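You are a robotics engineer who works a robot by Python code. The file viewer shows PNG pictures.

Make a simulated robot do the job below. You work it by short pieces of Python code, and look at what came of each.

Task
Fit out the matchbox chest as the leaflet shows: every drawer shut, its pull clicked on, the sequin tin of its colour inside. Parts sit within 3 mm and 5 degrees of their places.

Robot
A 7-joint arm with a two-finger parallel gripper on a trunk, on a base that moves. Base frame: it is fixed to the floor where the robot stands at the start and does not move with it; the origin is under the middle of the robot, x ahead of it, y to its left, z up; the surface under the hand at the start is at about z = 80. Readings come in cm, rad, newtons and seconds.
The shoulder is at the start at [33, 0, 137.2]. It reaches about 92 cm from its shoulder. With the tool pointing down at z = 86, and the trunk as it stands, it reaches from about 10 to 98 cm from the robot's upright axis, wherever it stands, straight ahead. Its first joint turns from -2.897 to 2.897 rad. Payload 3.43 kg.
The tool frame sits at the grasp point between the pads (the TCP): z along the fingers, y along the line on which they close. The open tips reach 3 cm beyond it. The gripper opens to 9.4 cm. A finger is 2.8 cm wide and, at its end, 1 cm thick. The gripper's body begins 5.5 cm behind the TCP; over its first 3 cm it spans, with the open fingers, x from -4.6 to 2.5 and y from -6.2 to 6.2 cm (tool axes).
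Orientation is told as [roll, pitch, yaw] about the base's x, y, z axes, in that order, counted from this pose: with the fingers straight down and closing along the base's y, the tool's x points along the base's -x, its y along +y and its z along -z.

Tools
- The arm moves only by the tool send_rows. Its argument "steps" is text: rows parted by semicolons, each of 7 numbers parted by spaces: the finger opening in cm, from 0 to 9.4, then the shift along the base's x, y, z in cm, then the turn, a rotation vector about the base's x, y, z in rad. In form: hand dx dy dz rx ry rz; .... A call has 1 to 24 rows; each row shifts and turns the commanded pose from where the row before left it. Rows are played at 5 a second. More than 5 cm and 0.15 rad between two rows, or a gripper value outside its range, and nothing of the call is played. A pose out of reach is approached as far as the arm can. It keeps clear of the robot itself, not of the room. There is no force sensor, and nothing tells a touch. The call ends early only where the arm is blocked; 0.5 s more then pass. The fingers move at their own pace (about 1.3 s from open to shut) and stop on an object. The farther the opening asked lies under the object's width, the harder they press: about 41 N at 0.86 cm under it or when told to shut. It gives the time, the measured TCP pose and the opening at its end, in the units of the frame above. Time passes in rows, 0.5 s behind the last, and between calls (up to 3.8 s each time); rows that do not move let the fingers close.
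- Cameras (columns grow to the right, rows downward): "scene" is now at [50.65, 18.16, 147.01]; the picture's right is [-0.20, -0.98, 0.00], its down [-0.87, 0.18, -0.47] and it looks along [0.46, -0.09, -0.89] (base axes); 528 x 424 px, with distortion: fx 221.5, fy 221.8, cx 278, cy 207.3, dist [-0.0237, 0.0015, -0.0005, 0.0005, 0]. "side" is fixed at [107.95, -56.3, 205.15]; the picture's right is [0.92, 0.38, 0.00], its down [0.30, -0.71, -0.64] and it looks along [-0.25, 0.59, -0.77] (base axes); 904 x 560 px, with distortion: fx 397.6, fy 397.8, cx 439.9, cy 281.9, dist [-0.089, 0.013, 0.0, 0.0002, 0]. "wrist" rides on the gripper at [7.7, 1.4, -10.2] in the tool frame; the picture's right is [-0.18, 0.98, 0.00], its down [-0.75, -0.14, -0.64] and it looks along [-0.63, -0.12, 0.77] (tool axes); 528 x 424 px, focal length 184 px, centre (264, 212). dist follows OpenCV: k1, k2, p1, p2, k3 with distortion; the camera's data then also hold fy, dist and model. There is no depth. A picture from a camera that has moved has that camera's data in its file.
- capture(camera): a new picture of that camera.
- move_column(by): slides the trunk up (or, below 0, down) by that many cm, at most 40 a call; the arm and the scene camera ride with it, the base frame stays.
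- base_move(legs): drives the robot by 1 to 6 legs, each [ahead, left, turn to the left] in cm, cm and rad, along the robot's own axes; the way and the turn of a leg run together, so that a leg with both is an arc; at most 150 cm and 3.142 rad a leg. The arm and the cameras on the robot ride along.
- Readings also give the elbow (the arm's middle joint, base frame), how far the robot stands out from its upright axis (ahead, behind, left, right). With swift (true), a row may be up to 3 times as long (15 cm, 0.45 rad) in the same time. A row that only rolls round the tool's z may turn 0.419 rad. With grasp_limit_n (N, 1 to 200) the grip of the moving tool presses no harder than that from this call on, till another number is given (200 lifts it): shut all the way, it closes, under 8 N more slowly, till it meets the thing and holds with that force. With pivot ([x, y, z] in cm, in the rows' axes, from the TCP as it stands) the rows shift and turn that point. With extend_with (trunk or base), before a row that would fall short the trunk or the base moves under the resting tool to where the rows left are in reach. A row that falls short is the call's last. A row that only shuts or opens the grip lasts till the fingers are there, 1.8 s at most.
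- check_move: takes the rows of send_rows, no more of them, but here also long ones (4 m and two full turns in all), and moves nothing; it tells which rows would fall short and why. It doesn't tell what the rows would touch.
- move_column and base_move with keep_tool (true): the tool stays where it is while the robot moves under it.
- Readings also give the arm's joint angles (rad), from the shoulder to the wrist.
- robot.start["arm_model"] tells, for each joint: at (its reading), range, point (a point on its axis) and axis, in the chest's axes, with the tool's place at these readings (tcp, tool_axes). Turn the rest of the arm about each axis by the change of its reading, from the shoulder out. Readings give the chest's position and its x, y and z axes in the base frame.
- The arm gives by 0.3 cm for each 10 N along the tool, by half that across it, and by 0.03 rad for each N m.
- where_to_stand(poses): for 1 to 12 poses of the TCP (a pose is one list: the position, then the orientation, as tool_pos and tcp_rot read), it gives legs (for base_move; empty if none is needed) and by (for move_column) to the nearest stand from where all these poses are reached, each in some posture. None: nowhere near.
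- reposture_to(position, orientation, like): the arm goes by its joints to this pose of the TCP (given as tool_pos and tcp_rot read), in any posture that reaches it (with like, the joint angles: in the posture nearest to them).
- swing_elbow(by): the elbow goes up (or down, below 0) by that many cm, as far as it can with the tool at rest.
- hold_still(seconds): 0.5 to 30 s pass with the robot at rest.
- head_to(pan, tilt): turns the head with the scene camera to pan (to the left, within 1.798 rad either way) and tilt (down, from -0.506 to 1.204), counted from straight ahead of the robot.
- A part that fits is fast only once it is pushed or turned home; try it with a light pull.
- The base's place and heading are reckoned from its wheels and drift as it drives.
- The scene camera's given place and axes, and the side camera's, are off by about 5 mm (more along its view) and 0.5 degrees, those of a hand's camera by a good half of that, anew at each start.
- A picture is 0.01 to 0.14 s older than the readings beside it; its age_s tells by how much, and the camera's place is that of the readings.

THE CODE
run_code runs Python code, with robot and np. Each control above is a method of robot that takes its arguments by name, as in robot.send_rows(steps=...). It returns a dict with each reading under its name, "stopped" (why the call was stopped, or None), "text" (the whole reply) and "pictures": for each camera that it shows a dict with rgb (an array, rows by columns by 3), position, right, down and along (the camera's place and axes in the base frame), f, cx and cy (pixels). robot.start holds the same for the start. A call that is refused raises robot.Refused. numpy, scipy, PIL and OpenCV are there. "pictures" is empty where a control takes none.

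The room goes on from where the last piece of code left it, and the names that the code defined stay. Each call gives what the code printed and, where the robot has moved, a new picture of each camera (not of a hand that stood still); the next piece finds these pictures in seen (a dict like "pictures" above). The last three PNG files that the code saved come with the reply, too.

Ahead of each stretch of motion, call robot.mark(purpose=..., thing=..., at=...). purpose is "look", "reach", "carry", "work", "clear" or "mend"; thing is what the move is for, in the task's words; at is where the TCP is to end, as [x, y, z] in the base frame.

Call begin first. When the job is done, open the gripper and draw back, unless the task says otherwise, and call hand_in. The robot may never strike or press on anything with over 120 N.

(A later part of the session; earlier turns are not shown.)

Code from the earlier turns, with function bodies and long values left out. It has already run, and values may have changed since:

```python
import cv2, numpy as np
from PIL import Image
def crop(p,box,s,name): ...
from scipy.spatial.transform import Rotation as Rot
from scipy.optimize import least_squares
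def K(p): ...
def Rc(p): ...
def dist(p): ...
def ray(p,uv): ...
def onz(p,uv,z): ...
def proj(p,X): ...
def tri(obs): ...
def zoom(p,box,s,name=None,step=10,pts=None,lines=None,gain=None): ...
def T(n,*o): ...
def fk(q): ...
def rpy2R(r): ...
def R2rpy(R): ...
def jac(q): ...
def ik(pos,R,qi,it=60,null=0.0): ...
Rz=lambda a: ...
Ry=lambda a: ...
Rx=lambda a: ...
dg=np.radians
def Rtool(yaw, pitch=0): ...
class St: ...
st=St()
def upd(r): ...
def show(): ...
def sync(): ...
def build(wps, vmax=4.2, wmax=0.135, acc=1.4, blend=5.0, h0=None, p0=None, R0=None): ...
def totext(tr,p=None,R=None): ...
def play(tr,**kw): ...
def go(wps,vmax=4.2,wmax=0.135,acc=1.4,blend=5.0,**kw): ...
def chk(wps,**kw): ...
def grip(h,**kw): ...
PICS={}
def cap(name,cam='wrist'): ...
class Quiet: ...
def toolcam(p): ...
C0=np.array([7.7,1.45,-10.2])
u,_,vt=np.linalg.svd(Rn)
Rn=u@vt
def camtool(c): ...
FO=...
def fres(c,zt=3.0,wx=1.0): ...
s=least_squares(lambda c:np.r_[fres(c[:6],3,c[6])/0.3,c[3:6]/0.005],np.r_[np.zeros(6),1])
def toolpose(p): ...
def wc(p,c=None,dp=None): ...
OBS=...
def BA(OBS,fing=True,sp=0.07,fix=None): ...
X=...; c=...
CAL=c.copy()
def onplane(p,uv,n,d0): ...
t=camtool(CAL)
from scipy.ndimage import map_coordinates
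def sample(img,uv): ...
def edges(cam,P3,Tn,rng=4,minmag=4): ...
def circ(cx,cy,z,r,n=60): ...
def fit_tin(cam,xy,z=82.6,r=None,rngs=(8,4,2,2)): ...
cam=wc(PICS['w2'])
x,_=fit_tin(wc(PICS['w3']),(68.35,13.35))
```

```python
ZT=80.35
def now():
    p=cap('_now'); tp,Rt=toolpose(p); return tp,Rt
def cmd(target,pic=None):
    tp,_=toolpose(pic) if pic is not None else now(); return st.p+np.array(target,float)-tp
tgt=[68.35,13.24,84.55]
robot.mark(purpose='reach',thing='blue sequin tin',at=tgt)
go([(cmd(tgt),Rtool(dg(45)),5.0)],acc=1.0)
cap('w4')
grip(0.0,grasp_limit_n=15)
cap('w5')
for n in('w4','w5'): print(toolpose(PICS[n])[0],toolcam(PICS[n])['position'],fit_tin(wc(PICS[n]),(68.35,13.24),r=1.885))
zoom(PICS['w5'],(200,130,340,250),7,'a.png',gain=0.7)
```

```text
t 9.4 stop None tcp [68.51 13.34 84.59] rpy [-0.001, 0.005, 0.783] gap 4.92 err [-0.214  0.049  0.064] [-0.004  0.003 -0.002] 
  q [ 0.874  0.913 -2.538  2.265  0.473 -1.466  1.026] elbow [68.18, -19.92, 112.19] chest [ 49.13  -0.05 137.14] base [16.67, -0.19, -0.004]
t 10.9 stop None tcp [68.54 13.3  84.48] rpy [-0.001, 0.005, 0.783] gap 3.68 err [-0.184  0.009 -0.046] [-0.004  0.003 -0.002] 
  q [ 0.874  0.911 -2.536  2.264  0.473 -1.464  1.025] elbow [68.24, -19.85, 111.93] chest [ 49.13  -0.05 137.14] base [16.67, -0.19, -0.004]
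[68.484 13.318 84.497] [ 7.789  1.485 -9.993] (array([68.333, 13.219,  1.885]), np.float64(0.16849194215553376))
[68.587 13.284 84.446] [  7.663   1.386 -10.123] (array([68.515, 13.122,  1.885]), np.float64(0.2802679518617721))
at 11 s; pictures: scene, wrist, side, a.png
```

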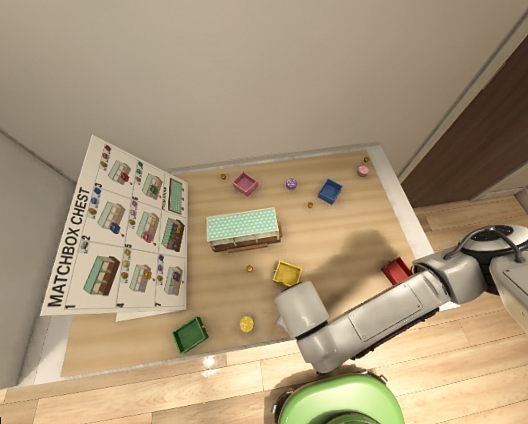

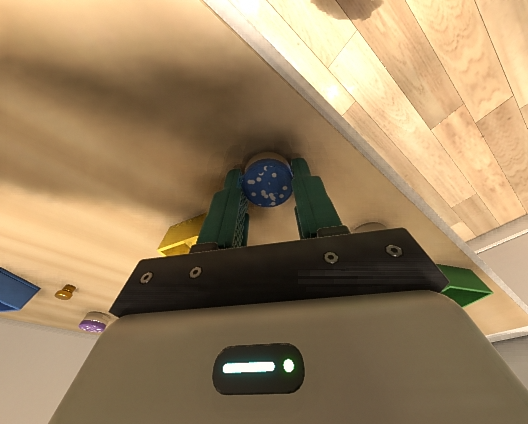

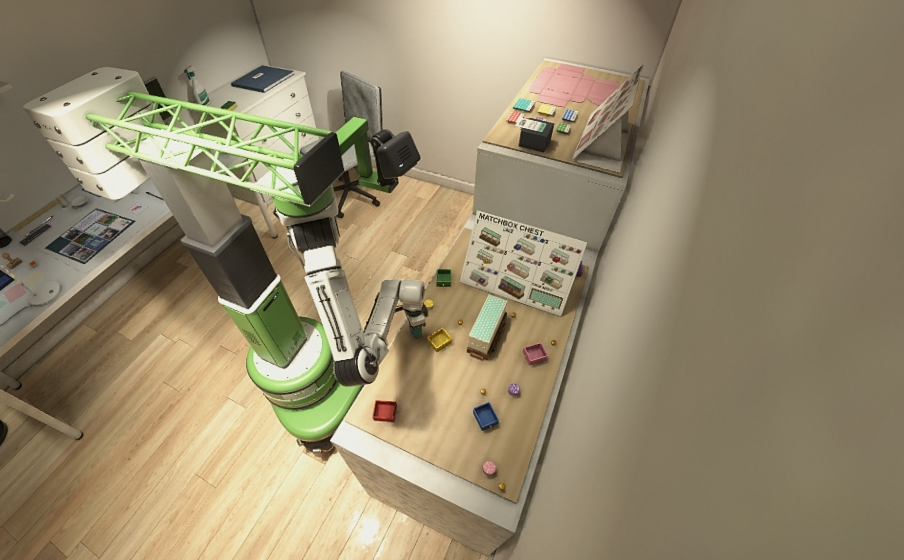

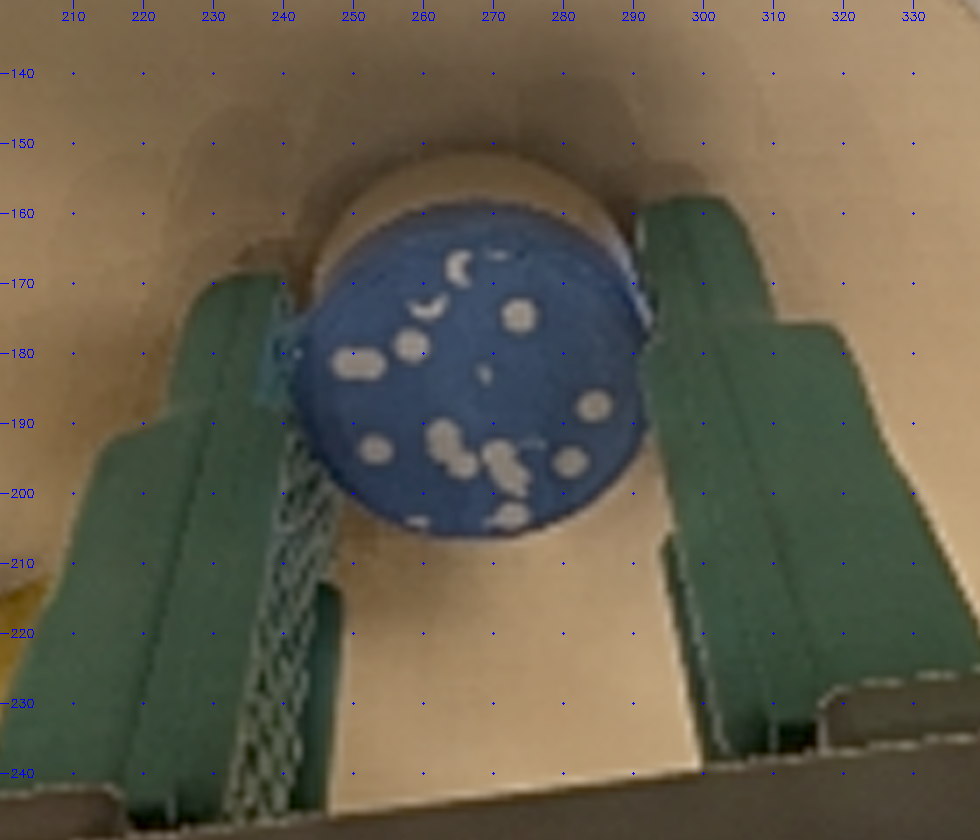

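```python
R45=Rtool(dg(45))
robot.mark(purpose='carry',thing='blue sequin tin',at=[102.8,-7.5,84.9])
w=[(st.p+[0,0,6.5],R45,0,3),([90,-1,92],R45,0,8),([102.8,-7.5,90],R45,0)]
go(w)
cap('w6')
zoom(PICS['w6'],(180,90,360,250),6,'a.png',gain=0.7)
```

```text
t 14.1 stop None tcp [102.66  -7.5   90.15] rpy [-0.004, 0.002, 0.784] gap 3.68 err [-0.14  0.    0.15] [-0.004 -0.001 -0.001] 
  q [ 0.813  1.269 -1.984  1.538  1.255 -1.168  0.068] elbow [75.79, -23.74, 124.38] chest [ 49.1   -0.08 137.02] base [16.67, -0.19, -0.004]
at 14 s; pictures: scene, wrist, side, a.png
```

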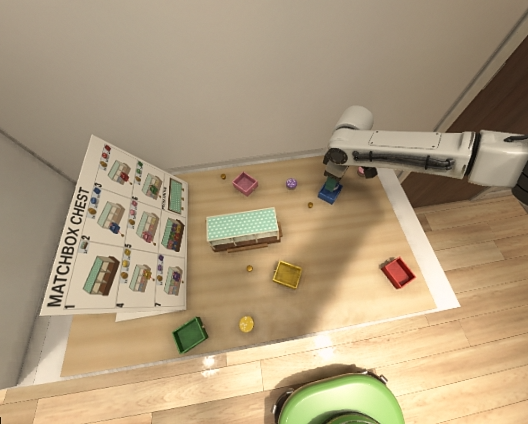

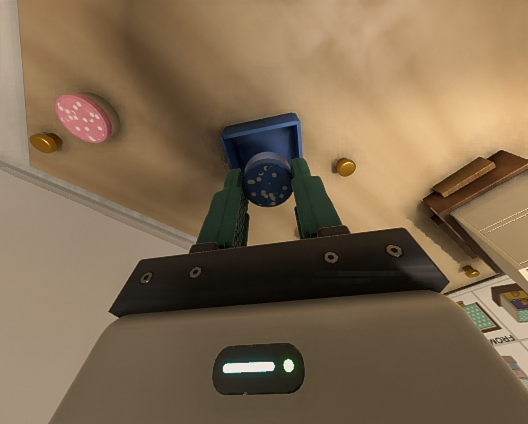

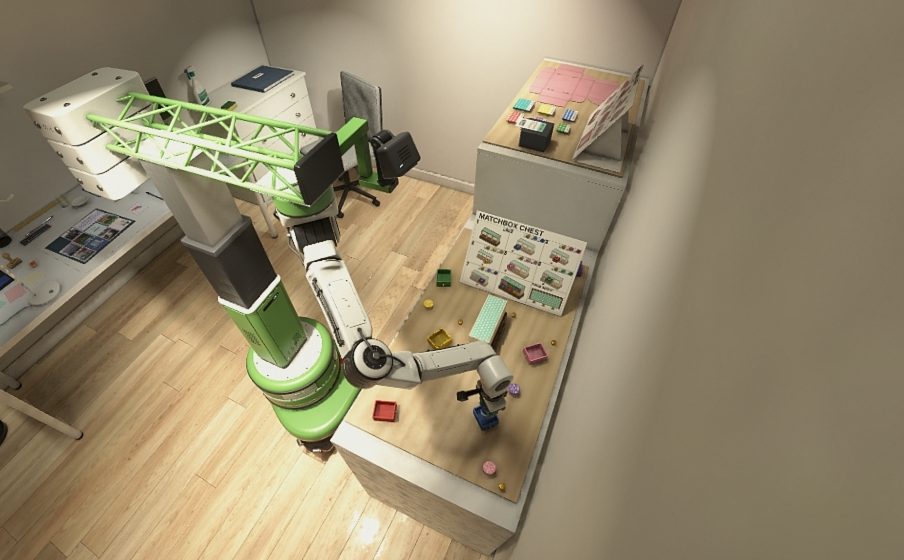

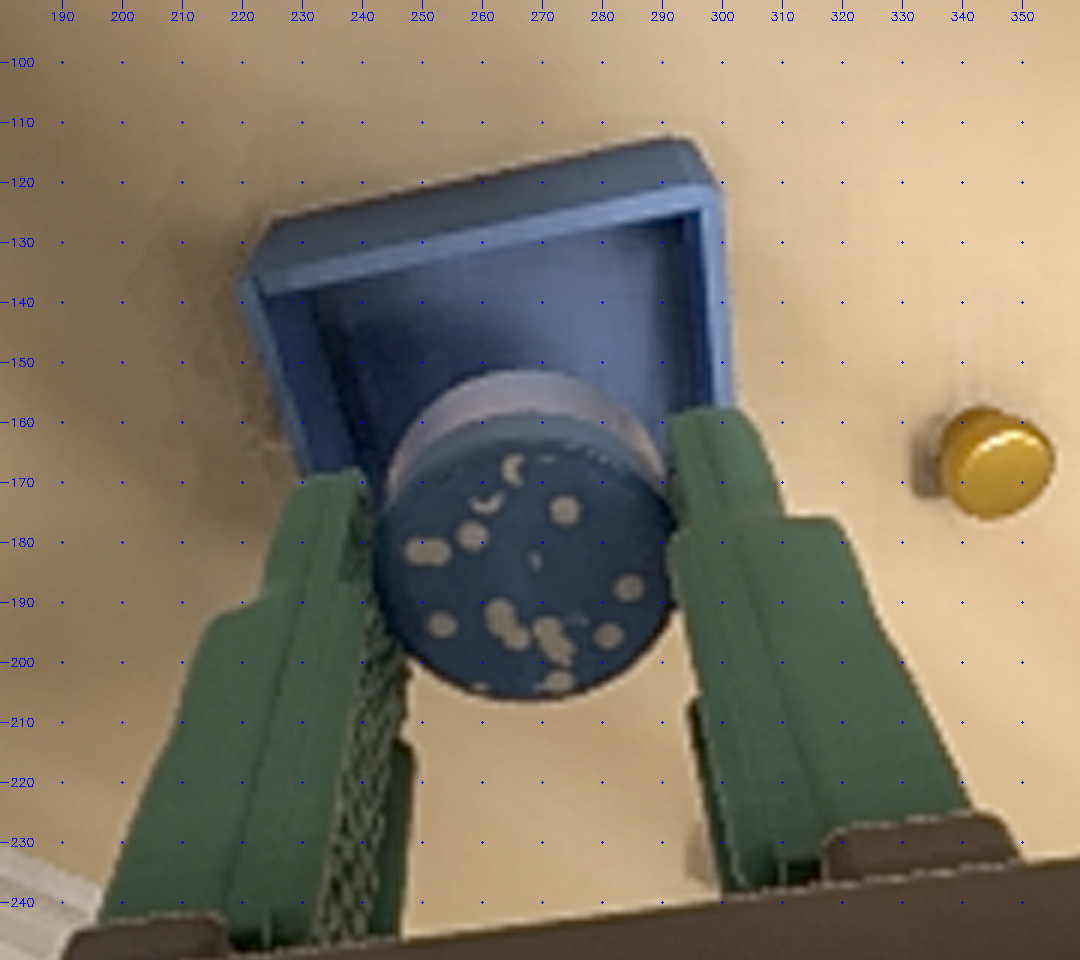

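```python
DL,DW,DH,DT=6.85,5.75,3.05,0.29
def boxpts(x0,x1,y0,y1,z0,z1): return np.array([[x,y,z] for x in(x0,x1) for y in(y0,y1) for z in(z0,z1)],float)
def occl(cam,extra=(),dil=2):
    m=np.zeros(cam['rgb'].shape[:2],np.uint8)
    hs=list(extra)
    if 'tR' in cam and cam.get('cam','wrist')=='wrist':
        g=cam['gap']/2;tw=lambda P:P@cam['tR'].T+cam['tp']
        for s in(-1,1):
            hs.append(tw(boxpts(-1.4,1.4,s*g,s*(g+0.98),0,3.05)));hs.append(tw(boxpts(-1.4,1.4,s*g,s*(g+1.45),-5.5,0.3)))
        cv2.fillPoly(m,[np.array([[0,424],[100,322],[135,257],[404,226],[452,280],[528,380],[528,424]])],1)
    for h in hs: cv2.fillConvexPoly(m,cv2.convexHull(np.round(proj(cam,h)).astype(np.int32)),1)
    return cv2.dilate(m,np.ones((2*dil+1,2*dil+1),np.uint8))>0
def segpts(segs,ds=0.25,trim=0.3):
    P=[];Tn=[];I=[]
    for i,(a,b) in enumerate(segs):
        a=np.array(a,float);b=np.array(b,float);L=np.linalg.norm(b-a);t=(b-a)/L
        for s in np.linspace(trim,L-trim,max(2,int(L/ds))): P.append(a+s*t);Tn.append(t);I.append(i)
    return np.array(P),np.array(Tn),np.array(I)
def dsegs(c,L=None,W=None,H=None,sil=False):
    # c: camera place in the drawer's frame (origin: middle of its underside, x from front to back)
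    L=L or DL;W=W or DW;H=H or DH;l,w=L/2,W/2;out=[]
    cs=[(-l,-w),(l,-w),(l,w),(-l,w)];ns=[(0,-1),(1,0),(0,1),(-1,0)]
    ci=[(x-np.sign(x)*DT,y-np.sign(y)*DT) for x,y in cs]
    vis=[(c[0]-cs[i][0])*ns[i][0]+(c[1]-cs[i][1])*ns[i][1] for i in range(4)]
    for i in range(4):
        j=(i+1)%4
        if vis[i]>0:
            out.append(((*cs[i],0),(*cs[j],0)))
            if not sil and vis[i]>2: out.append(((*cs[i],H),(*cs[j],H)))
        else: out.append(((*cs[i],H),(*cs[j],H)))
        if not sil: out.append(((*ci[i],H),(*ci[j],H)))
        if (vis[i]>0)!=(vis[j]>0): out.append(((*cs[j],0),(*cs[j],H)))
    return out
def fit_model(cams,masks,segfun,posefun,x0,prior,rngs=(6,4,2,1.5,1.5),verbose=True):
    # segfun(x,cam,k)->segments in the object frame; posefun(x)->(t,R); prior: sd per parameter
    x=np.array(x0,float);x0=x.copy();prior=np.array(prior,float)
    for k,rng in enumerate(rngs):
        data=[]
        for cam,m in zip(cams,masks):
            t,R=posefun(x);cl=R.T@(cam['position']-t);sg=segfun(x,cl,rng);P,Tn,I=segpts(sg)
            lam=np.array([np.linalg.norm(P[n]-sg[I[n]][0])/np.linalg.norm(np.subtract(sg[I[n]][1],sg[I[n]][0])) for n in range(len(P))])
            e,n,ok=edges(cam,P@R.T+t,Tn@R.T,rng);ei=np.clip(np.round(e).astype(int),0,[m.shape[1]-1,m.shape[0]-1]);ok&=~m[ei[:,1],ei[:,0]]
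            uv=np.clip(np.round(proj(cam,P@R.T+t)).astype(int),0,[m.shape[1]-1,m.shape[0]-1]);ok&=~m[uv[:,1],uv[:,0]]
            data.append((cam,cl,I[ok],lam[ok],e[ok],n[ok]))
        def f(v):
            t,R=posefun(v);r=[]
            for cam,cl,I,lam,e,n in data:
                sg=np.array(segfun(v,cl,rng),float);P=sg[I,0]+(sg[I,1]-sg[I,0])*lam[:,None]
                r.append(((proj(cam,P@R.T+t)-e)*n).sum(1))
            return np.r_[np.concatenate(r),(v-x0)/prior*0.6]
        s=least_squares(f,x,loss='soft_l1' if k<2 else 'cauchy',f_scale=0.4);x=s.x
    res=np.abs(s.fun[:-len(x)])
    if verbose: print('fit',x,'n',len(res),'med',round(float(np.median(res)),2),'p80',round(float(np.percentile(res,80)),2))
    return x
def lines_of(cam,segs,t,R): return [tuple(proj(cam,np.array(s,float)@R.T+t)) for s in segs]
def fit_drawer(cam,x0,extra=(),z=None,free=False,name='a.png',sdz=0.001,rngs=(8,5,3,1.5,1.5)):
    z=ZT if z is None else z
    cams=cam if isinstance(cam,list) else [cam]; ms=[occl(c,extra) for c in cams]
    pf=lambda v:(np.array([v[0],v[1],v[3]]),Rz(v[2]))
    sf=lambda v,cl,rng:dsegs(cl,v[4],v[5],v[6],sil=rng>2)
    d=0.2 if free else 0.0005
    x=fit_model(cams,ms,sf,pf,[*x0[:3],z,DL,DW,DH],[3,3,0.5,sdz,d,d,d],rngs)
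    print('  yaw deg',round(np.degrees(x[2]),2))
    c=cams[-1];t,R=pf(x);ls=lines_of(c,sf(x,R.T@(c['position']-t),1),t,R);a=np.array(ls).reshape(-1,2)
    b=(*(a.min(0)-12),*(a.max(0)+12));zoom(c,b,min(10,700/(b[2]-b[0])),name,lines=ls,gain=0.7,step=0)
    return x
def tin_hull(cam,off=(0,0),ztop=1.9):
    P=np.vstack([circ(off[0],off[1],z,1.92,24)[0] for z in(ztop,ztop+2.3)]);return P@cam['tR'].T+cam['tp']
cam=wc(PICS['w6']);print(cam['tp'])
x=fit_drawer(cam,[102.8,-7.5,dg(135)],[tin_hull(cam)],name='a.png')
x2=fit_drawer(cam,x,[tin_hull(cam)],name='b.png',sdz=1,free=False)
cy=wc(PICS['w2']);x3=fit_drawer([wc(PICS['w1']),cy],[78.45,12.85,dg(-121)],name='c.png',sdz=1,free=True,rngs=(3,2.5,1.5,1.5))
```

```text
[102.618  -7.591  90.053]
fit [102.808  -7.793   2.366  80.35    6.85    5.75    3.05 ] n 144 med 0.24 p80 0.43
  yaw deg 135.55
fit [102.846  -7.628   2.364  79.779   6.85    5.75    3.05 ] n 133 med 0.15 p80 0.4
  yaw deg 135.42
fit [78.536 12.641 -2.108 80.376  6.709  5.494  3.01 ] n 362 med 0.19 p80 0.73
  yaw deg -120.8
at 14 s; pictures: a.png, b.png, c.png
```

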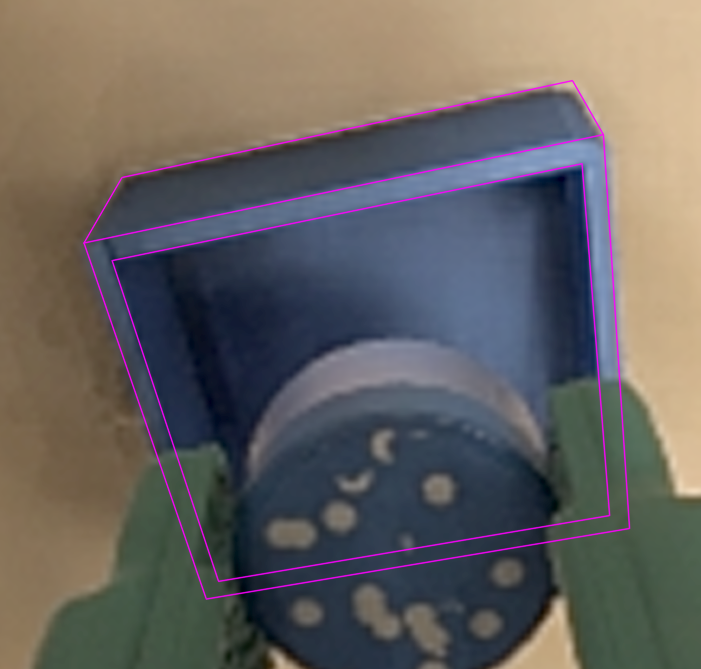

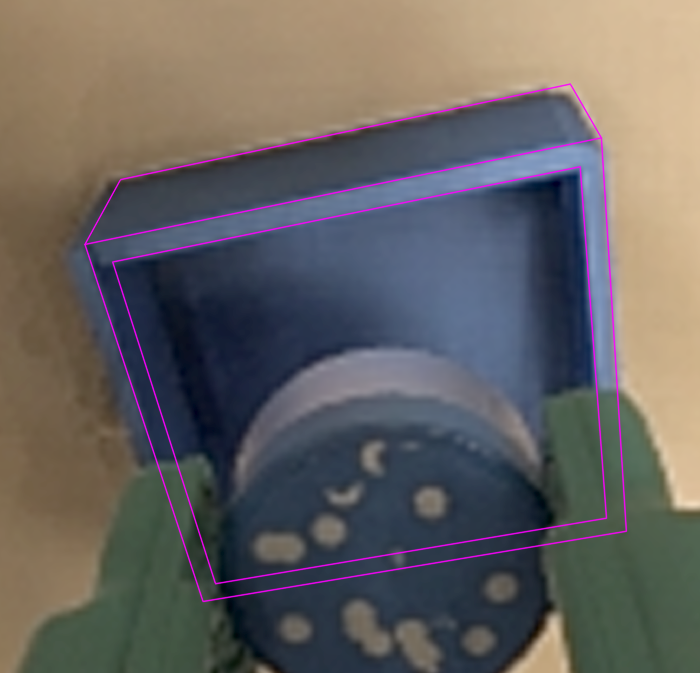

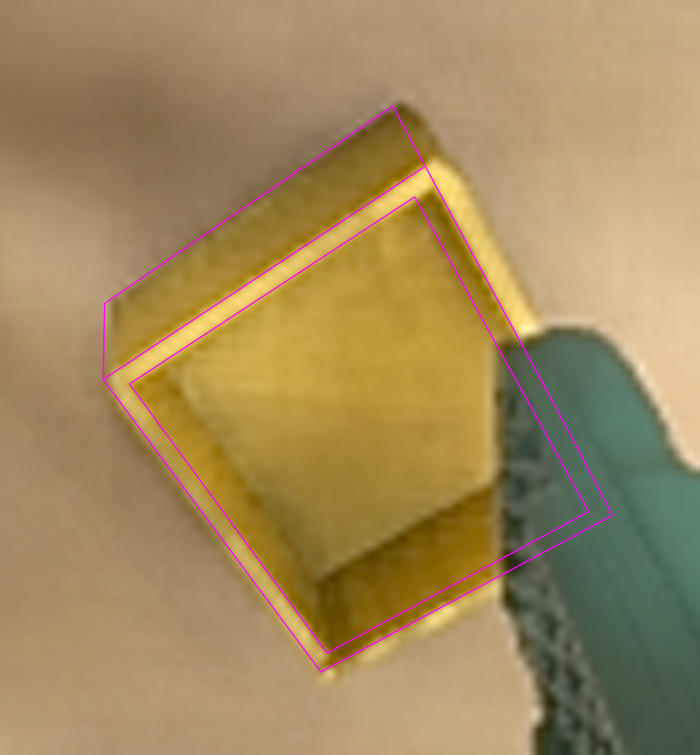

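```python
zoom(PICS['w6'],(212,105,310,178),14,'a.png',gain=0.55,step=5)
zoom(PICS['w6'],(20,80,130,165),11,'b.png',gain=0.7,step=10)
zoom(PICS['w6'],(400,130,528,300),7,'c.png',gain=0.7,step=10)
```

```text
at 14 s; pictures: a.png, b.png, c.png
```

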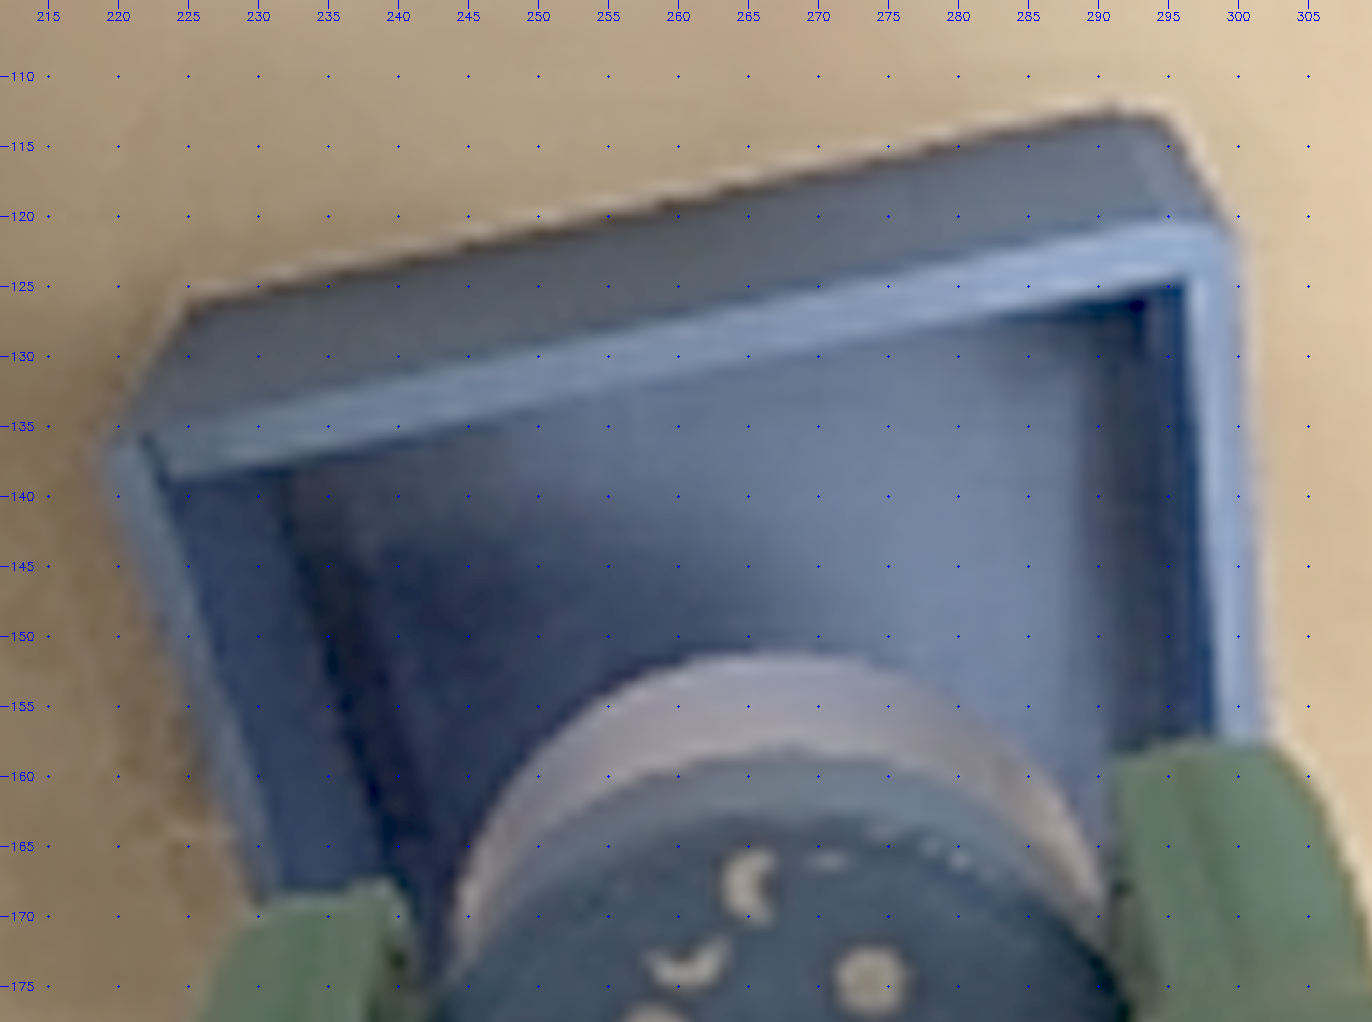

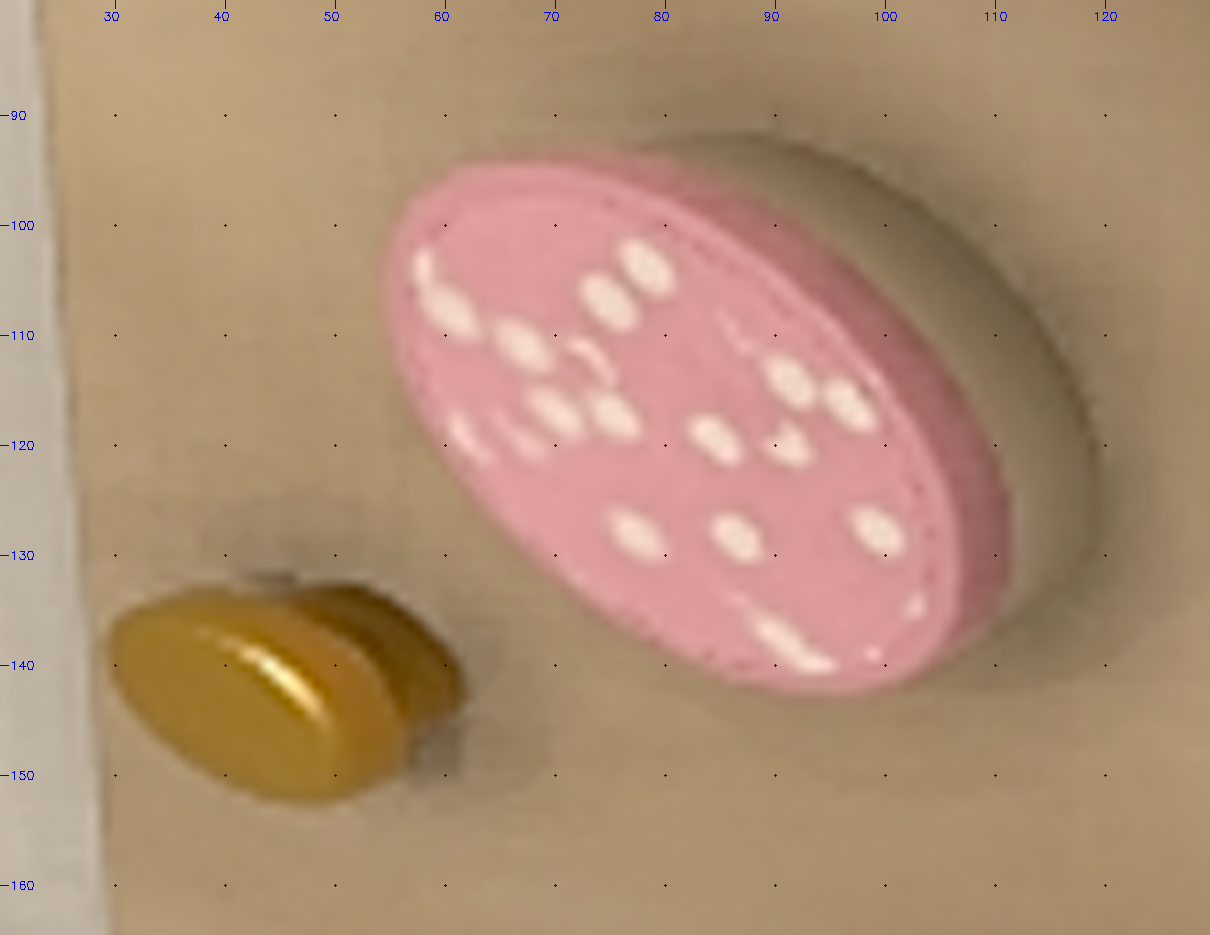

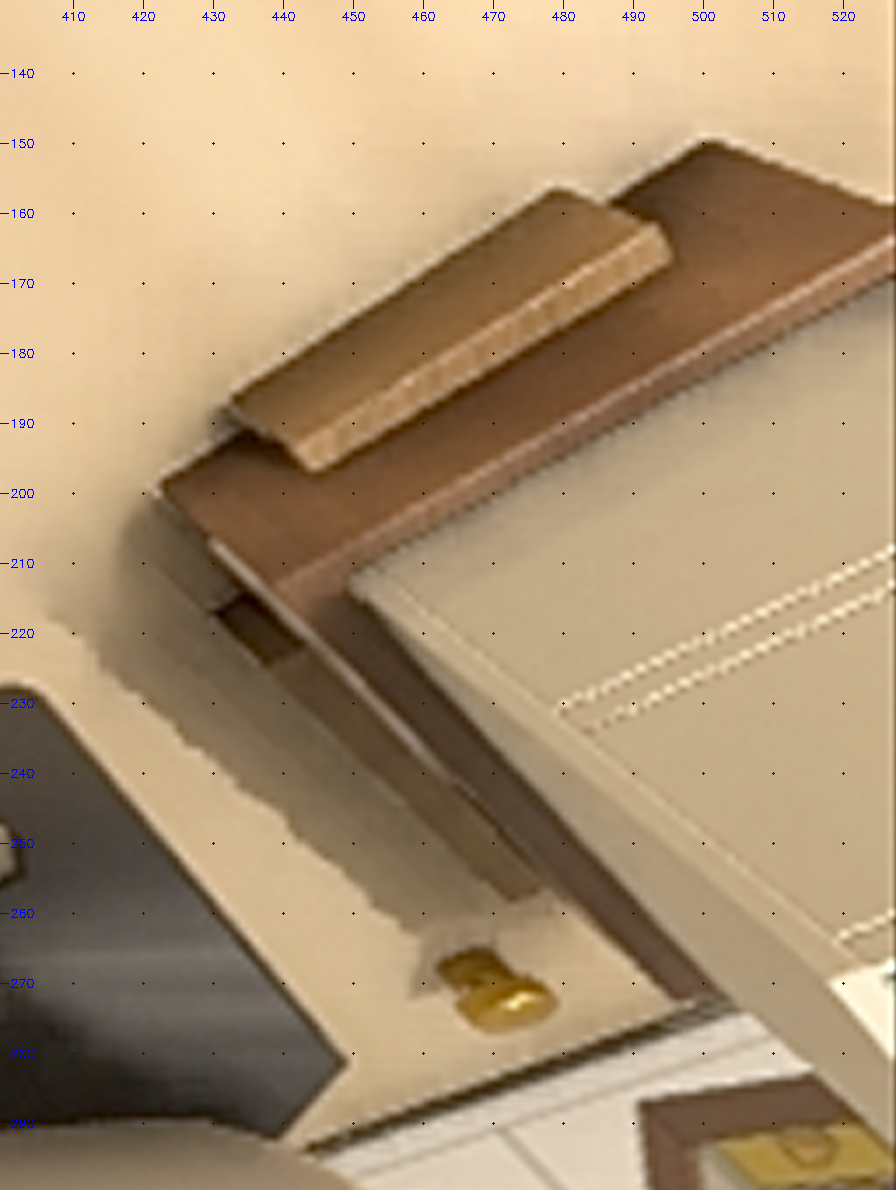

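```python
DF=0.25
def dsegs(c,L=None,W=None,H=None,sil=False,F=None):
    L=L or DL;W=W or DW;H=H or DH;F=DF if F is None else F;l,w=L/2,W/2;out=[];ch=0.35
    vF=-l-c[0];vB=c[0]-l
    # front plate
    out.append(((-l,-w,0),(-l,w,0)) if vF>0 else ((-l,-w,H+F),(-l,w,H+F)))
    if not sil:
        if vF>2: out.append(((-l,-w,H+F),(-l,w,H+F)))
        out.append(((-l+DT,-w+DT,H+F),(-l+DT,w-DT,H+F)))
    if vB>0:
        out.append(((l,-w+0.2,0),(l,w-0.2,0)))
        if not sil and vB>2: out.append(((l,-w+0.2,H),(l,w-0.2,H)))
    else: out.append(((l,-w+0.2,H),(l,w-0.2,H)))
    if not sil: out.append(((l-DT,-w+DT,H),(l-DT,w-DT,H)))
    for s in(-1,1):
        v=s*c[1]-w
        if v>0:
            out.append(((-l,s*w,0),(l-ch,s*w,0)))
            if not sil and v>2: out.append(((-l+DT,s*w,H),(l-ch,s*w,H)))
        else: out.append(((-l+DT,s*w,H),(l-ch,s*w,H)))
        if not sil: out.append(((-l+DT,s*(w-DT),H),(l-DT,s*(w-DT),H)))
        if (v>0)!=(vF>0): out.append(((-l,s*w,0),(-l,s*w,H+F)))
    return out
cam=wc(PICS['w6'])
def loc(P,x): return Rz(x[2]).T@(np.array(P)-[x[0],x[1],ZT])
for uv,z in [((296.3,125),83.4),((298.3,157),83.4),((300,123),83.4),((302,157),83.4),((221.8,136),83.65),((231.3,167),83.65),((218.7,136.5),83.65),((229,167),83.65),((224.5,126.3),80.35),((291,112.3),80.35),((295,113),80.35),((260,127.2),83.4),((260,131.4),83.4),((223.3,138.7),83.4)]:
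    print(uv,loc(onz(cam,uv,z),x))
x=fit_drawer(cam,x,[tin_hull(cam)],name='a.png',rngs=(3,2.5,1.5,1.2))
x2=fit_drawer(cam,x,[tin_hull(cam)],name='b.png',sdz=1,rngs=(1.5,1.2,1.2))
def in_tool(cam): 
    q=dict(cam);R=cam['tR'];q['position']=R.T@(cam['position']-cam['tp'])
    for k in('right','down','along'): q[k]=R.T@cam[k]
    return q
def held_tin(pic,ztop):
    # tin top circle in a frame that looks like the world: tool frame turned upright
    c=wc(pic);q=in_tool(c);F=np.diag([-1.,1,-1]);q=dict(q,position=F@q['position'],right=F@q['right'],down=F@q['down'],along=F@q['along'])
    x,m=fit_tin(q,(0,0),z=-ztop,r=1.885,rngs=(5,3,2));return np.array([-x[0],x[1]]),m
print(held_tin(PICS['w6'],84.46-82.6),held_tin(PICS['w5'],84.46-82.6))
```

```text
(296.3, 125) [3.156 2.499 3.05 ]
(298.3, 157) [ 3.113 -0.29   3.05 ]
(300, 123) [3.465 2.594 3.05 ]
(302, 157) [ 3.446 -0.355  3.05 ]
(221.8, 136) [-3.076  2.91   3.3  ]
(231.3, 167) [-3.149  0.049  3.3  ]
(218.7, 136.5) [-3.346  2.921  3.3  ]
(229, 167) [-3.361  0.091  3.3  ]
(224.5, 126.3) [-3.427  2.855  0.   ]
(291, 112.3) [3.097 2.831 0.   ]
(295, 113) [3.46  2.699 0.   ]
(260, 127.2) [0.195 2.907 3.05 ]
(260, 131.4) [0.127 2.582 3.05 ]
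(223.3, 138.7) [-3.095  2.603  3.05 ]
fit [102.777  -7.767   2.366  80.35    6.85    5.75    3.05 ] n 127 med 0.12 p80 0.23
  yaw deg 135.55
fit [102.788  -7.764   2.365  80.31    6.85    5.75    3.05 ] n 128 med 0.12 p80 0.21
  yaw deg 135.52
(array([ 0.149, -0.029]), np.float64(0.16778021632111279)) (array([ 0.134, -0.052]), np.float64(0.220445653450888))
at 14 s; pictures: a.png, b.png
```

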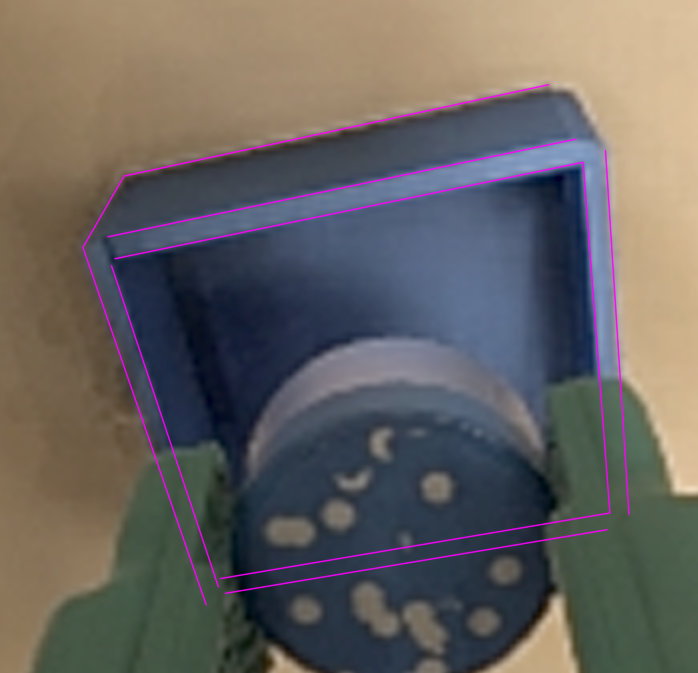

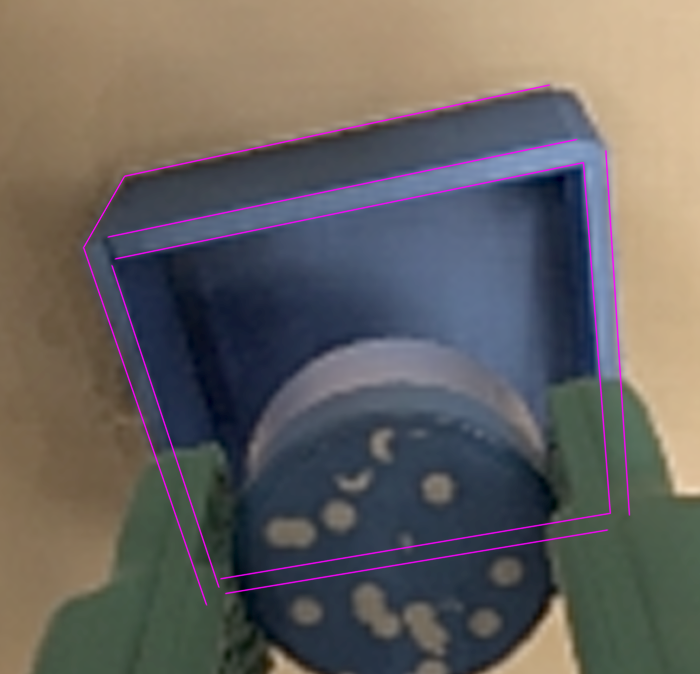

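```python
bd=x.copy(); Rp=Rtool(bd[2]-dg(90))
tg=np.array([bd[0],bd[1],87.1])-Rp[:,0]*0.14
go([(cmd(tg,PICS['w6']),Rp,0)],acc=1.0)
cap('w7');cam=wc(PICS['w7']);print(cam['tp'],toolcam(PICS['w7'])['position'])
x=fit_drawer(cam,bd,[tin_hull(cam)],name='a.png',rngs=(3,2.5,1.5,1.2))
print('tcp in drawer',loc(cam['tp'],x))
```

```text
t 15.8 stop None tcp [102.82  -7.73  87.07] rpy [-0.001, 0.003, 0.793] gap 3.68 err [-0.238 -0.154  0.023] [-0.003  0.001 -0.002] 
  q [ 0.789  1.218 -1.998  1.457  1.232 -1.133  0.028] elbow [75.45, -21.86, 122.82] chest [ 49.1   -0.08 137.02] base [16.67, -0.19, -0.004]
[102.792  -7.74   87.086] [  7.755   1.491 -10.228]
fit [102.692  -7.815   2.366  80.35    6.85    5.75    3.05 ] n 114 med 0.15 p80 0.27
  yaw deg 135.55
tcp in drawer [-0.018 -0.123  6.736]
at 16 s; pictures: scene, wrist, side, a.png
```

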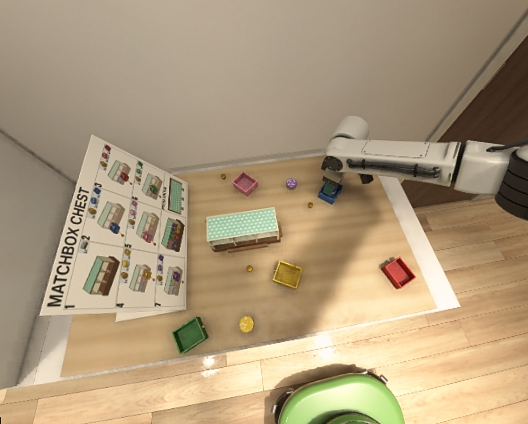

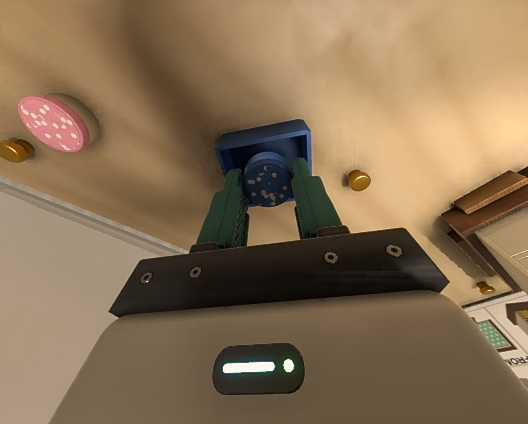

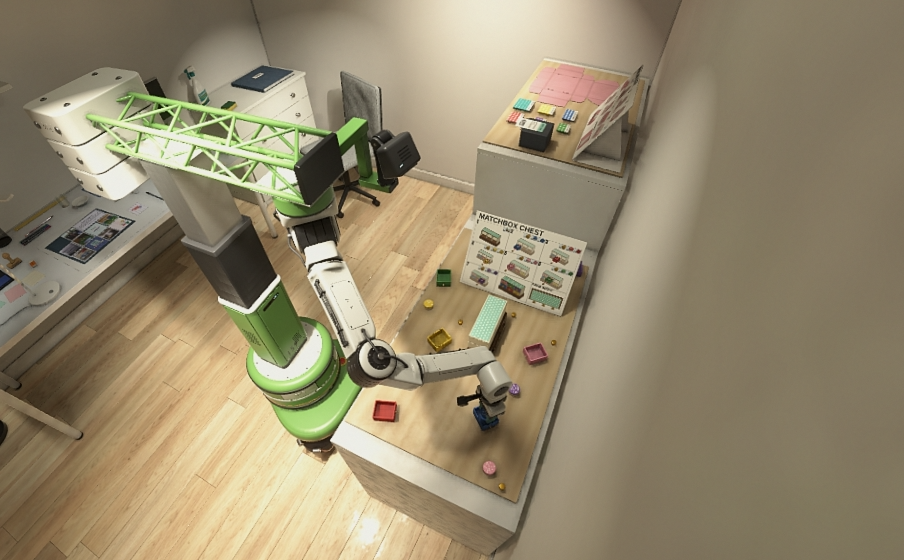

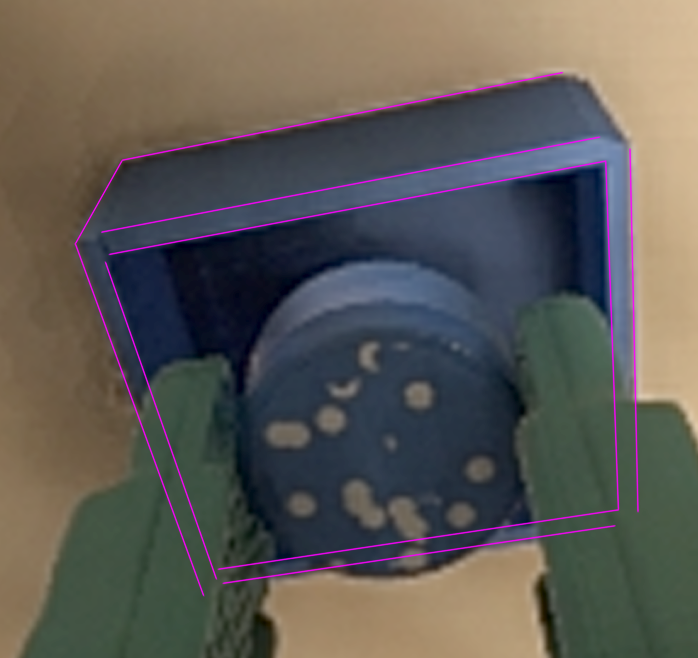

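```python
bd=x.copy()
go([(st.p+[0,0,84.8-cam['tp'][2]],st.R,0)],acc=0.7)
cap('w8')
robot.mark(purpose='clear',thing='blue sequin tin',at=list(st.p+[0,0,3.5]))
grip(4.1)
cap('w9')
G=0.9
def dgrasp(d,z): return np.array([d[0],d[1],z])+Rz(d[2])@[-DL/2+G,0,0]
robot.mark(purpose='reach',thing='blue drawer',at=list(dgrasp(bd,84.25)))
p1=st.p+[0,0,3.6]
off=st.p-toolpose(PICS['w9'])[0]
go([(p1,st.R,4.1,1.0),(dgrasp(bd,88.3)+off,Rtool(bd[2]),7.6)],acc=1.2)
cap('w10');cam=wc(PICS['w10'])
Image.fromarray(np.hstack([zoom(PICS[n],(200,115,340,240),5,gain=0.7,step=0) for n in('w8','w9')])).save('b.png')
x=fit_drawer(cam,bd,name='a.png',rngs=(4,2.5,1.5,1.2))
```

```text
t 16.9 stop None tcp [102.77  -7.68  85.03] rpy [-0.001, 0.003, 0.793] gap 3.68 err [-0.288 -0.104  0.268] [-0.003  0.001 -0.002] 
  q [ 0.759  1.189 -2.023  1.393  1.229 -1.089  0.01 ] elbow [75.9, -21.06, 121.59] chest [ 49.03  -0.17 137.26] base [16.67, -0.19, -0.004]
t 17.6 stop None tcp [102.79  -7.69  84.98] rpy [-0.001, 0.003, 0.793] gap 4.05 err [-0.268 -0.114  0.218] [-0.003  0.001 -0.002] 
  q [ 0.759  1.189 -2.023  1.389  1.229 -1.089  0.009] elbow [75.9, -21.06, 121.59] chest [ 49.04  -0.17 137.25] base [16.67, -0.19, -0.004]
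t 21.5 stop None tcp [104.78  -9.43  88.13] rpy [0.004, 0.001, 2.366] gap 7.85 err [ 0.026  0.046 -0.037] [-0.004  0.002  0.   ] 
  q [ 0.726  1.335 -2.1    1.389  1.403 -1.021 -1.593] elbow [77.64, -21.62, 126.5] chest [ 49.1   -0.15 137.02] base [16.67, -0.19, -0.004]
fit [102.723  -7.846   2.374  80.35    6.85    5.75    3.05 ] n 191 med 0.35 p80 0.75
  yaw deg 136.02
at 22 s; pictures: scene, wrist, side, b.png, a.png
```

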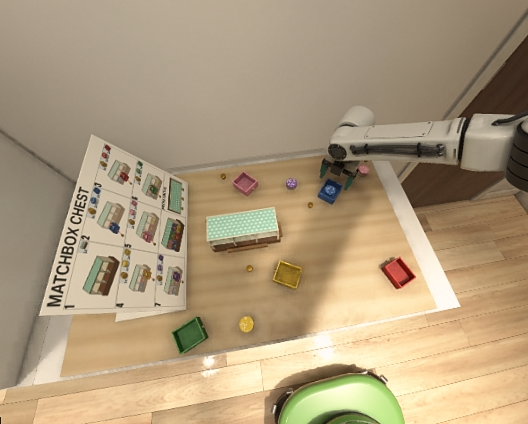

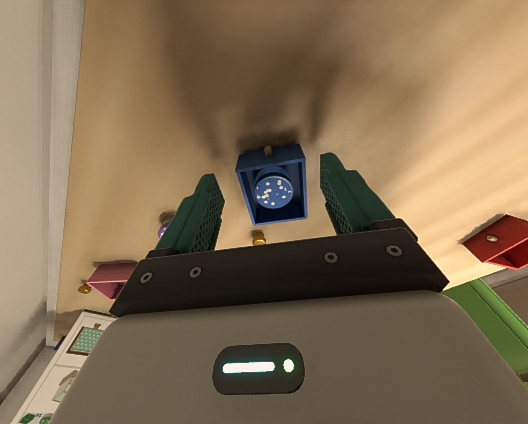

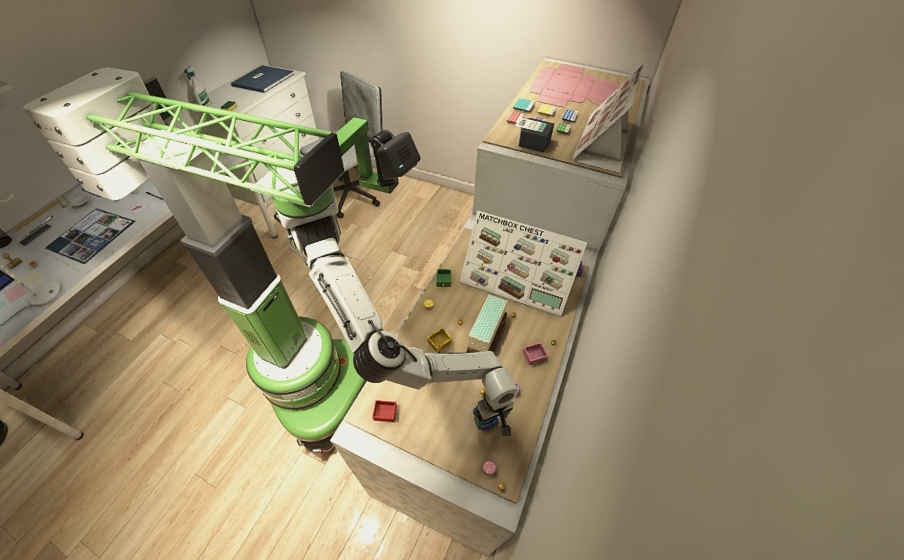

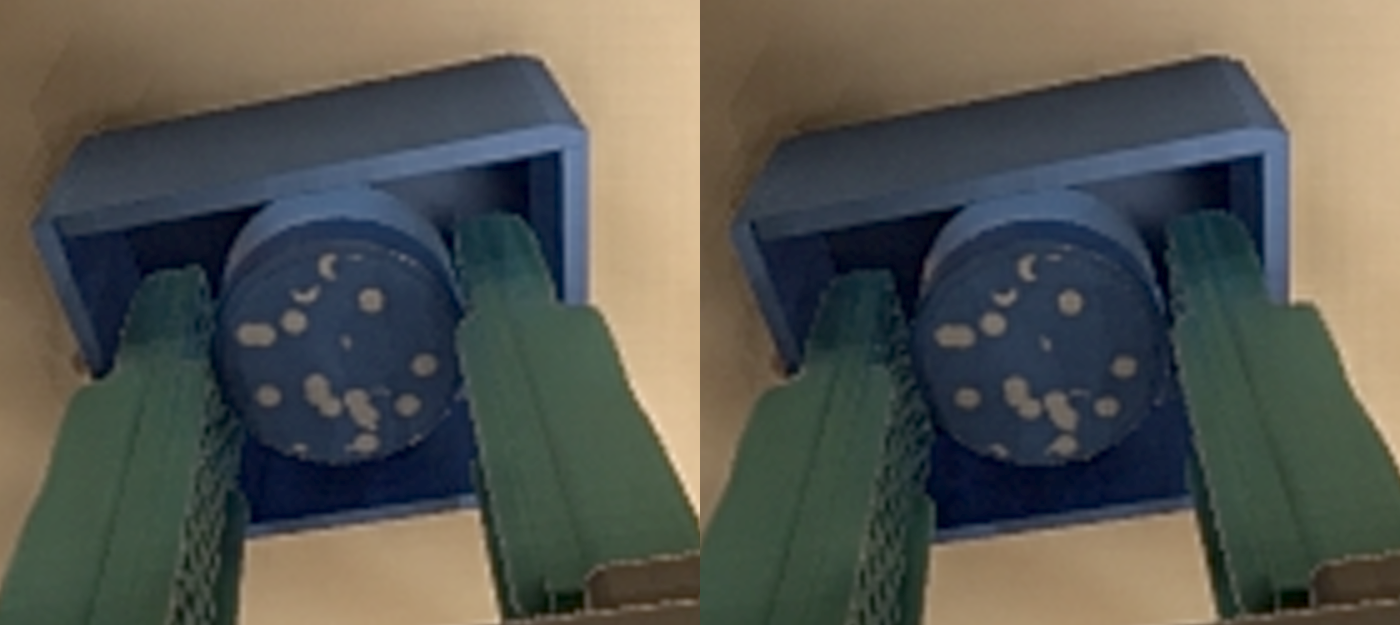

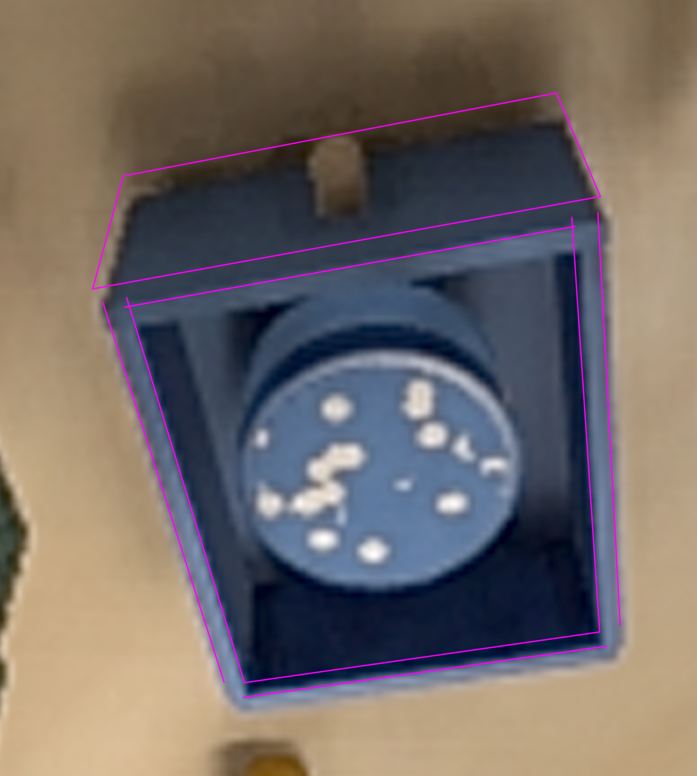

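```python
def score(cams,ms,segs_l,t,R):
    tot=0;cnt=0
    for cam,m,(P,Tn) in zip(cams,ms,segs_l):
        Pw=P@R.T+t;uv=proj(cam,Pw);tt=proj(cam,Pw+0.02*Tn@R.T)-uv;tt/=np.linalg.norm(tt,axis=1)[:,None]+1e-9
        ui=np.round(uv).astype(int);ok=(ui[:,0]>1)&(ui[:,0]<m.shape[1]-2)&(ui[:,1]>1)&(ui[:,1]<m.shape[0]-2);ok[ok]&=~m[ui[ok,1],ui[ok,0]]
        if not ok.any(): continue
        if 'gx' not in cam:
            im=cv2.GaussianBlur(np.sqrt(cam['rgb'].astype(np.float32)+5),(0,0),0.6);cam['gx']=cv2.Sobel(im,-1,1,0);cam['gy']=cv2.Sobel(im,-1,0,1)
        mx=uv[ok,0][None].astype(np.float32);my=uv[ok,1][None].astype(np.float32)
        g=cv2.remap(cam['gx'],mx,my,cv2.INTER_LINEAR)[0]*(-tt[ok,1:2])+cv2.remap(cam['gy'],mx,my,cv2.INTER_LINEAR)[0]*tt[ok,0:1]
        tot+=np.sqrt(np.linalg.norm(g,axis=1)).sum();cnt+=ok.sum()
    return tot/max(cnt,20)
def coarse(cams,ms,sf,t0,yaw0,rxy=0.8,ryaw=0.06,step=0.1):
    sl=[segpts(sf(Rz(yaw0).T@(c['position']-t0)))[:2] for c in cams];best=(-1,)
    for a in np.arange(-ryaw,ryaw+1e-9,0.03):
        R=Rz(yaw0+a)
        for dx in np.arange(-rxy,rxy+1e-9,step):
            for dy in np.arange(-rxy,rxy+1e-9,step):
                s=score(cams,ms,sl,t0+[dx,dy,0],R)
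                if s>best[0]: best=(s,t0[0]+dx,t0[1]+dy,yaw0+a)
    return np.array(best[1:])
def find_drawer(cam,x0,extra=(),z=None,rxy=0.8,ryaw=0.06,**kw):
    z=ZT if z is None else z
    x=coarse([cam],[occl(cam,extra)],lambda cl:dsegs(cl),np.array([x0[0],x0[1],z]),x0[2],rxy,ryaw)
    return fit_drawer(cam,x,extra,z=z,rngs=(1.5,1.5,1.2),**kw)
for n in('w6','w7','w8','w9','w10'):
    cam=wc(PICS[n]);ex=[tin_hull(cam)] if n!='w10' else []
    print(n,cam['tp'],PICS[n]['tp']-cam['tp']);x=find_drawer(cam,bd,ex,rxy=0.5,ryaw=0.0,name='a.png' if n=='w10' else None);fit_drawer(cam,x,ex,sdz=1,rngs=(1.5,1.2,1.2),name='b.png')
```

```text
w6 [102.618  -7.591  90.053] [0.042 0.091 0.097]
fit [102.777  -7.767   2.366  80.35    6.85    5.75    3.05 ] n 127 med 0.12 p80 0.23
  yaw deg 135.55
fit [102.788  -7.764   2.365  80.31    6.85    5.75    3.05 ] n 128 med 0.12 p80 0.21
  yaw deg 135.52
w7 [102.792  -7.74   87.086] [ 0.028  0.01  -0.016]
fit [102.692  -7.815   2.366  80.35    6.85    5.75    3.05 ] n 114 med 0.15 p80 0.27
  yaw deg 135.55
fit [102.708  -7.808   2.365  80.296   6.85    5.75    3.05 ] n 115 med 0.14 p80 0.25
  yaw deg 135.52
w8 [102.78   -7.673  84.946] [-0.01  -0.007  0.084]
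fit [102.666  -7.81    2.363  80.35    6.85    5.75    3.05 ] n 124 med 0.21 p80 0.49
  yaw deg 135.41
fit [102.625  -7.829   2.365  80.488   6.85    5.75    3.05 ] n 131 med 0.22 p80 0.46
  yaw deg 135.53
w9 [102.799  -7.683  84.895] [-0.009 -0.007  0.085]
fit [102.707  -7.826   2.362  80.35    6.85    5.75    3.05 ] n 113 med 0.21 p80 0.62
  yaw deg 135.32
fit [102.624  -7.838   2.364  80.556   6.85    5.75    3.05 ] n 127 med 0.2 p80 0.46
  yaw deg 135.43
w10 [104.669  -9.455  88.104] [0.111 0.025 0.026]
fit [102.51   -7.665   2.367  80.35    6.85    5.75    3.05 ] n 227 med 0.25 p80 0.49
  yaw deg 135.64
fit [102.549  -7.707   2.368  80.461   6.85    5.75    3.05 ] n 226 med 0.19 p80 0.35
  yaw deg 135.68
at 22 s; pictures: a.png, b.png
```

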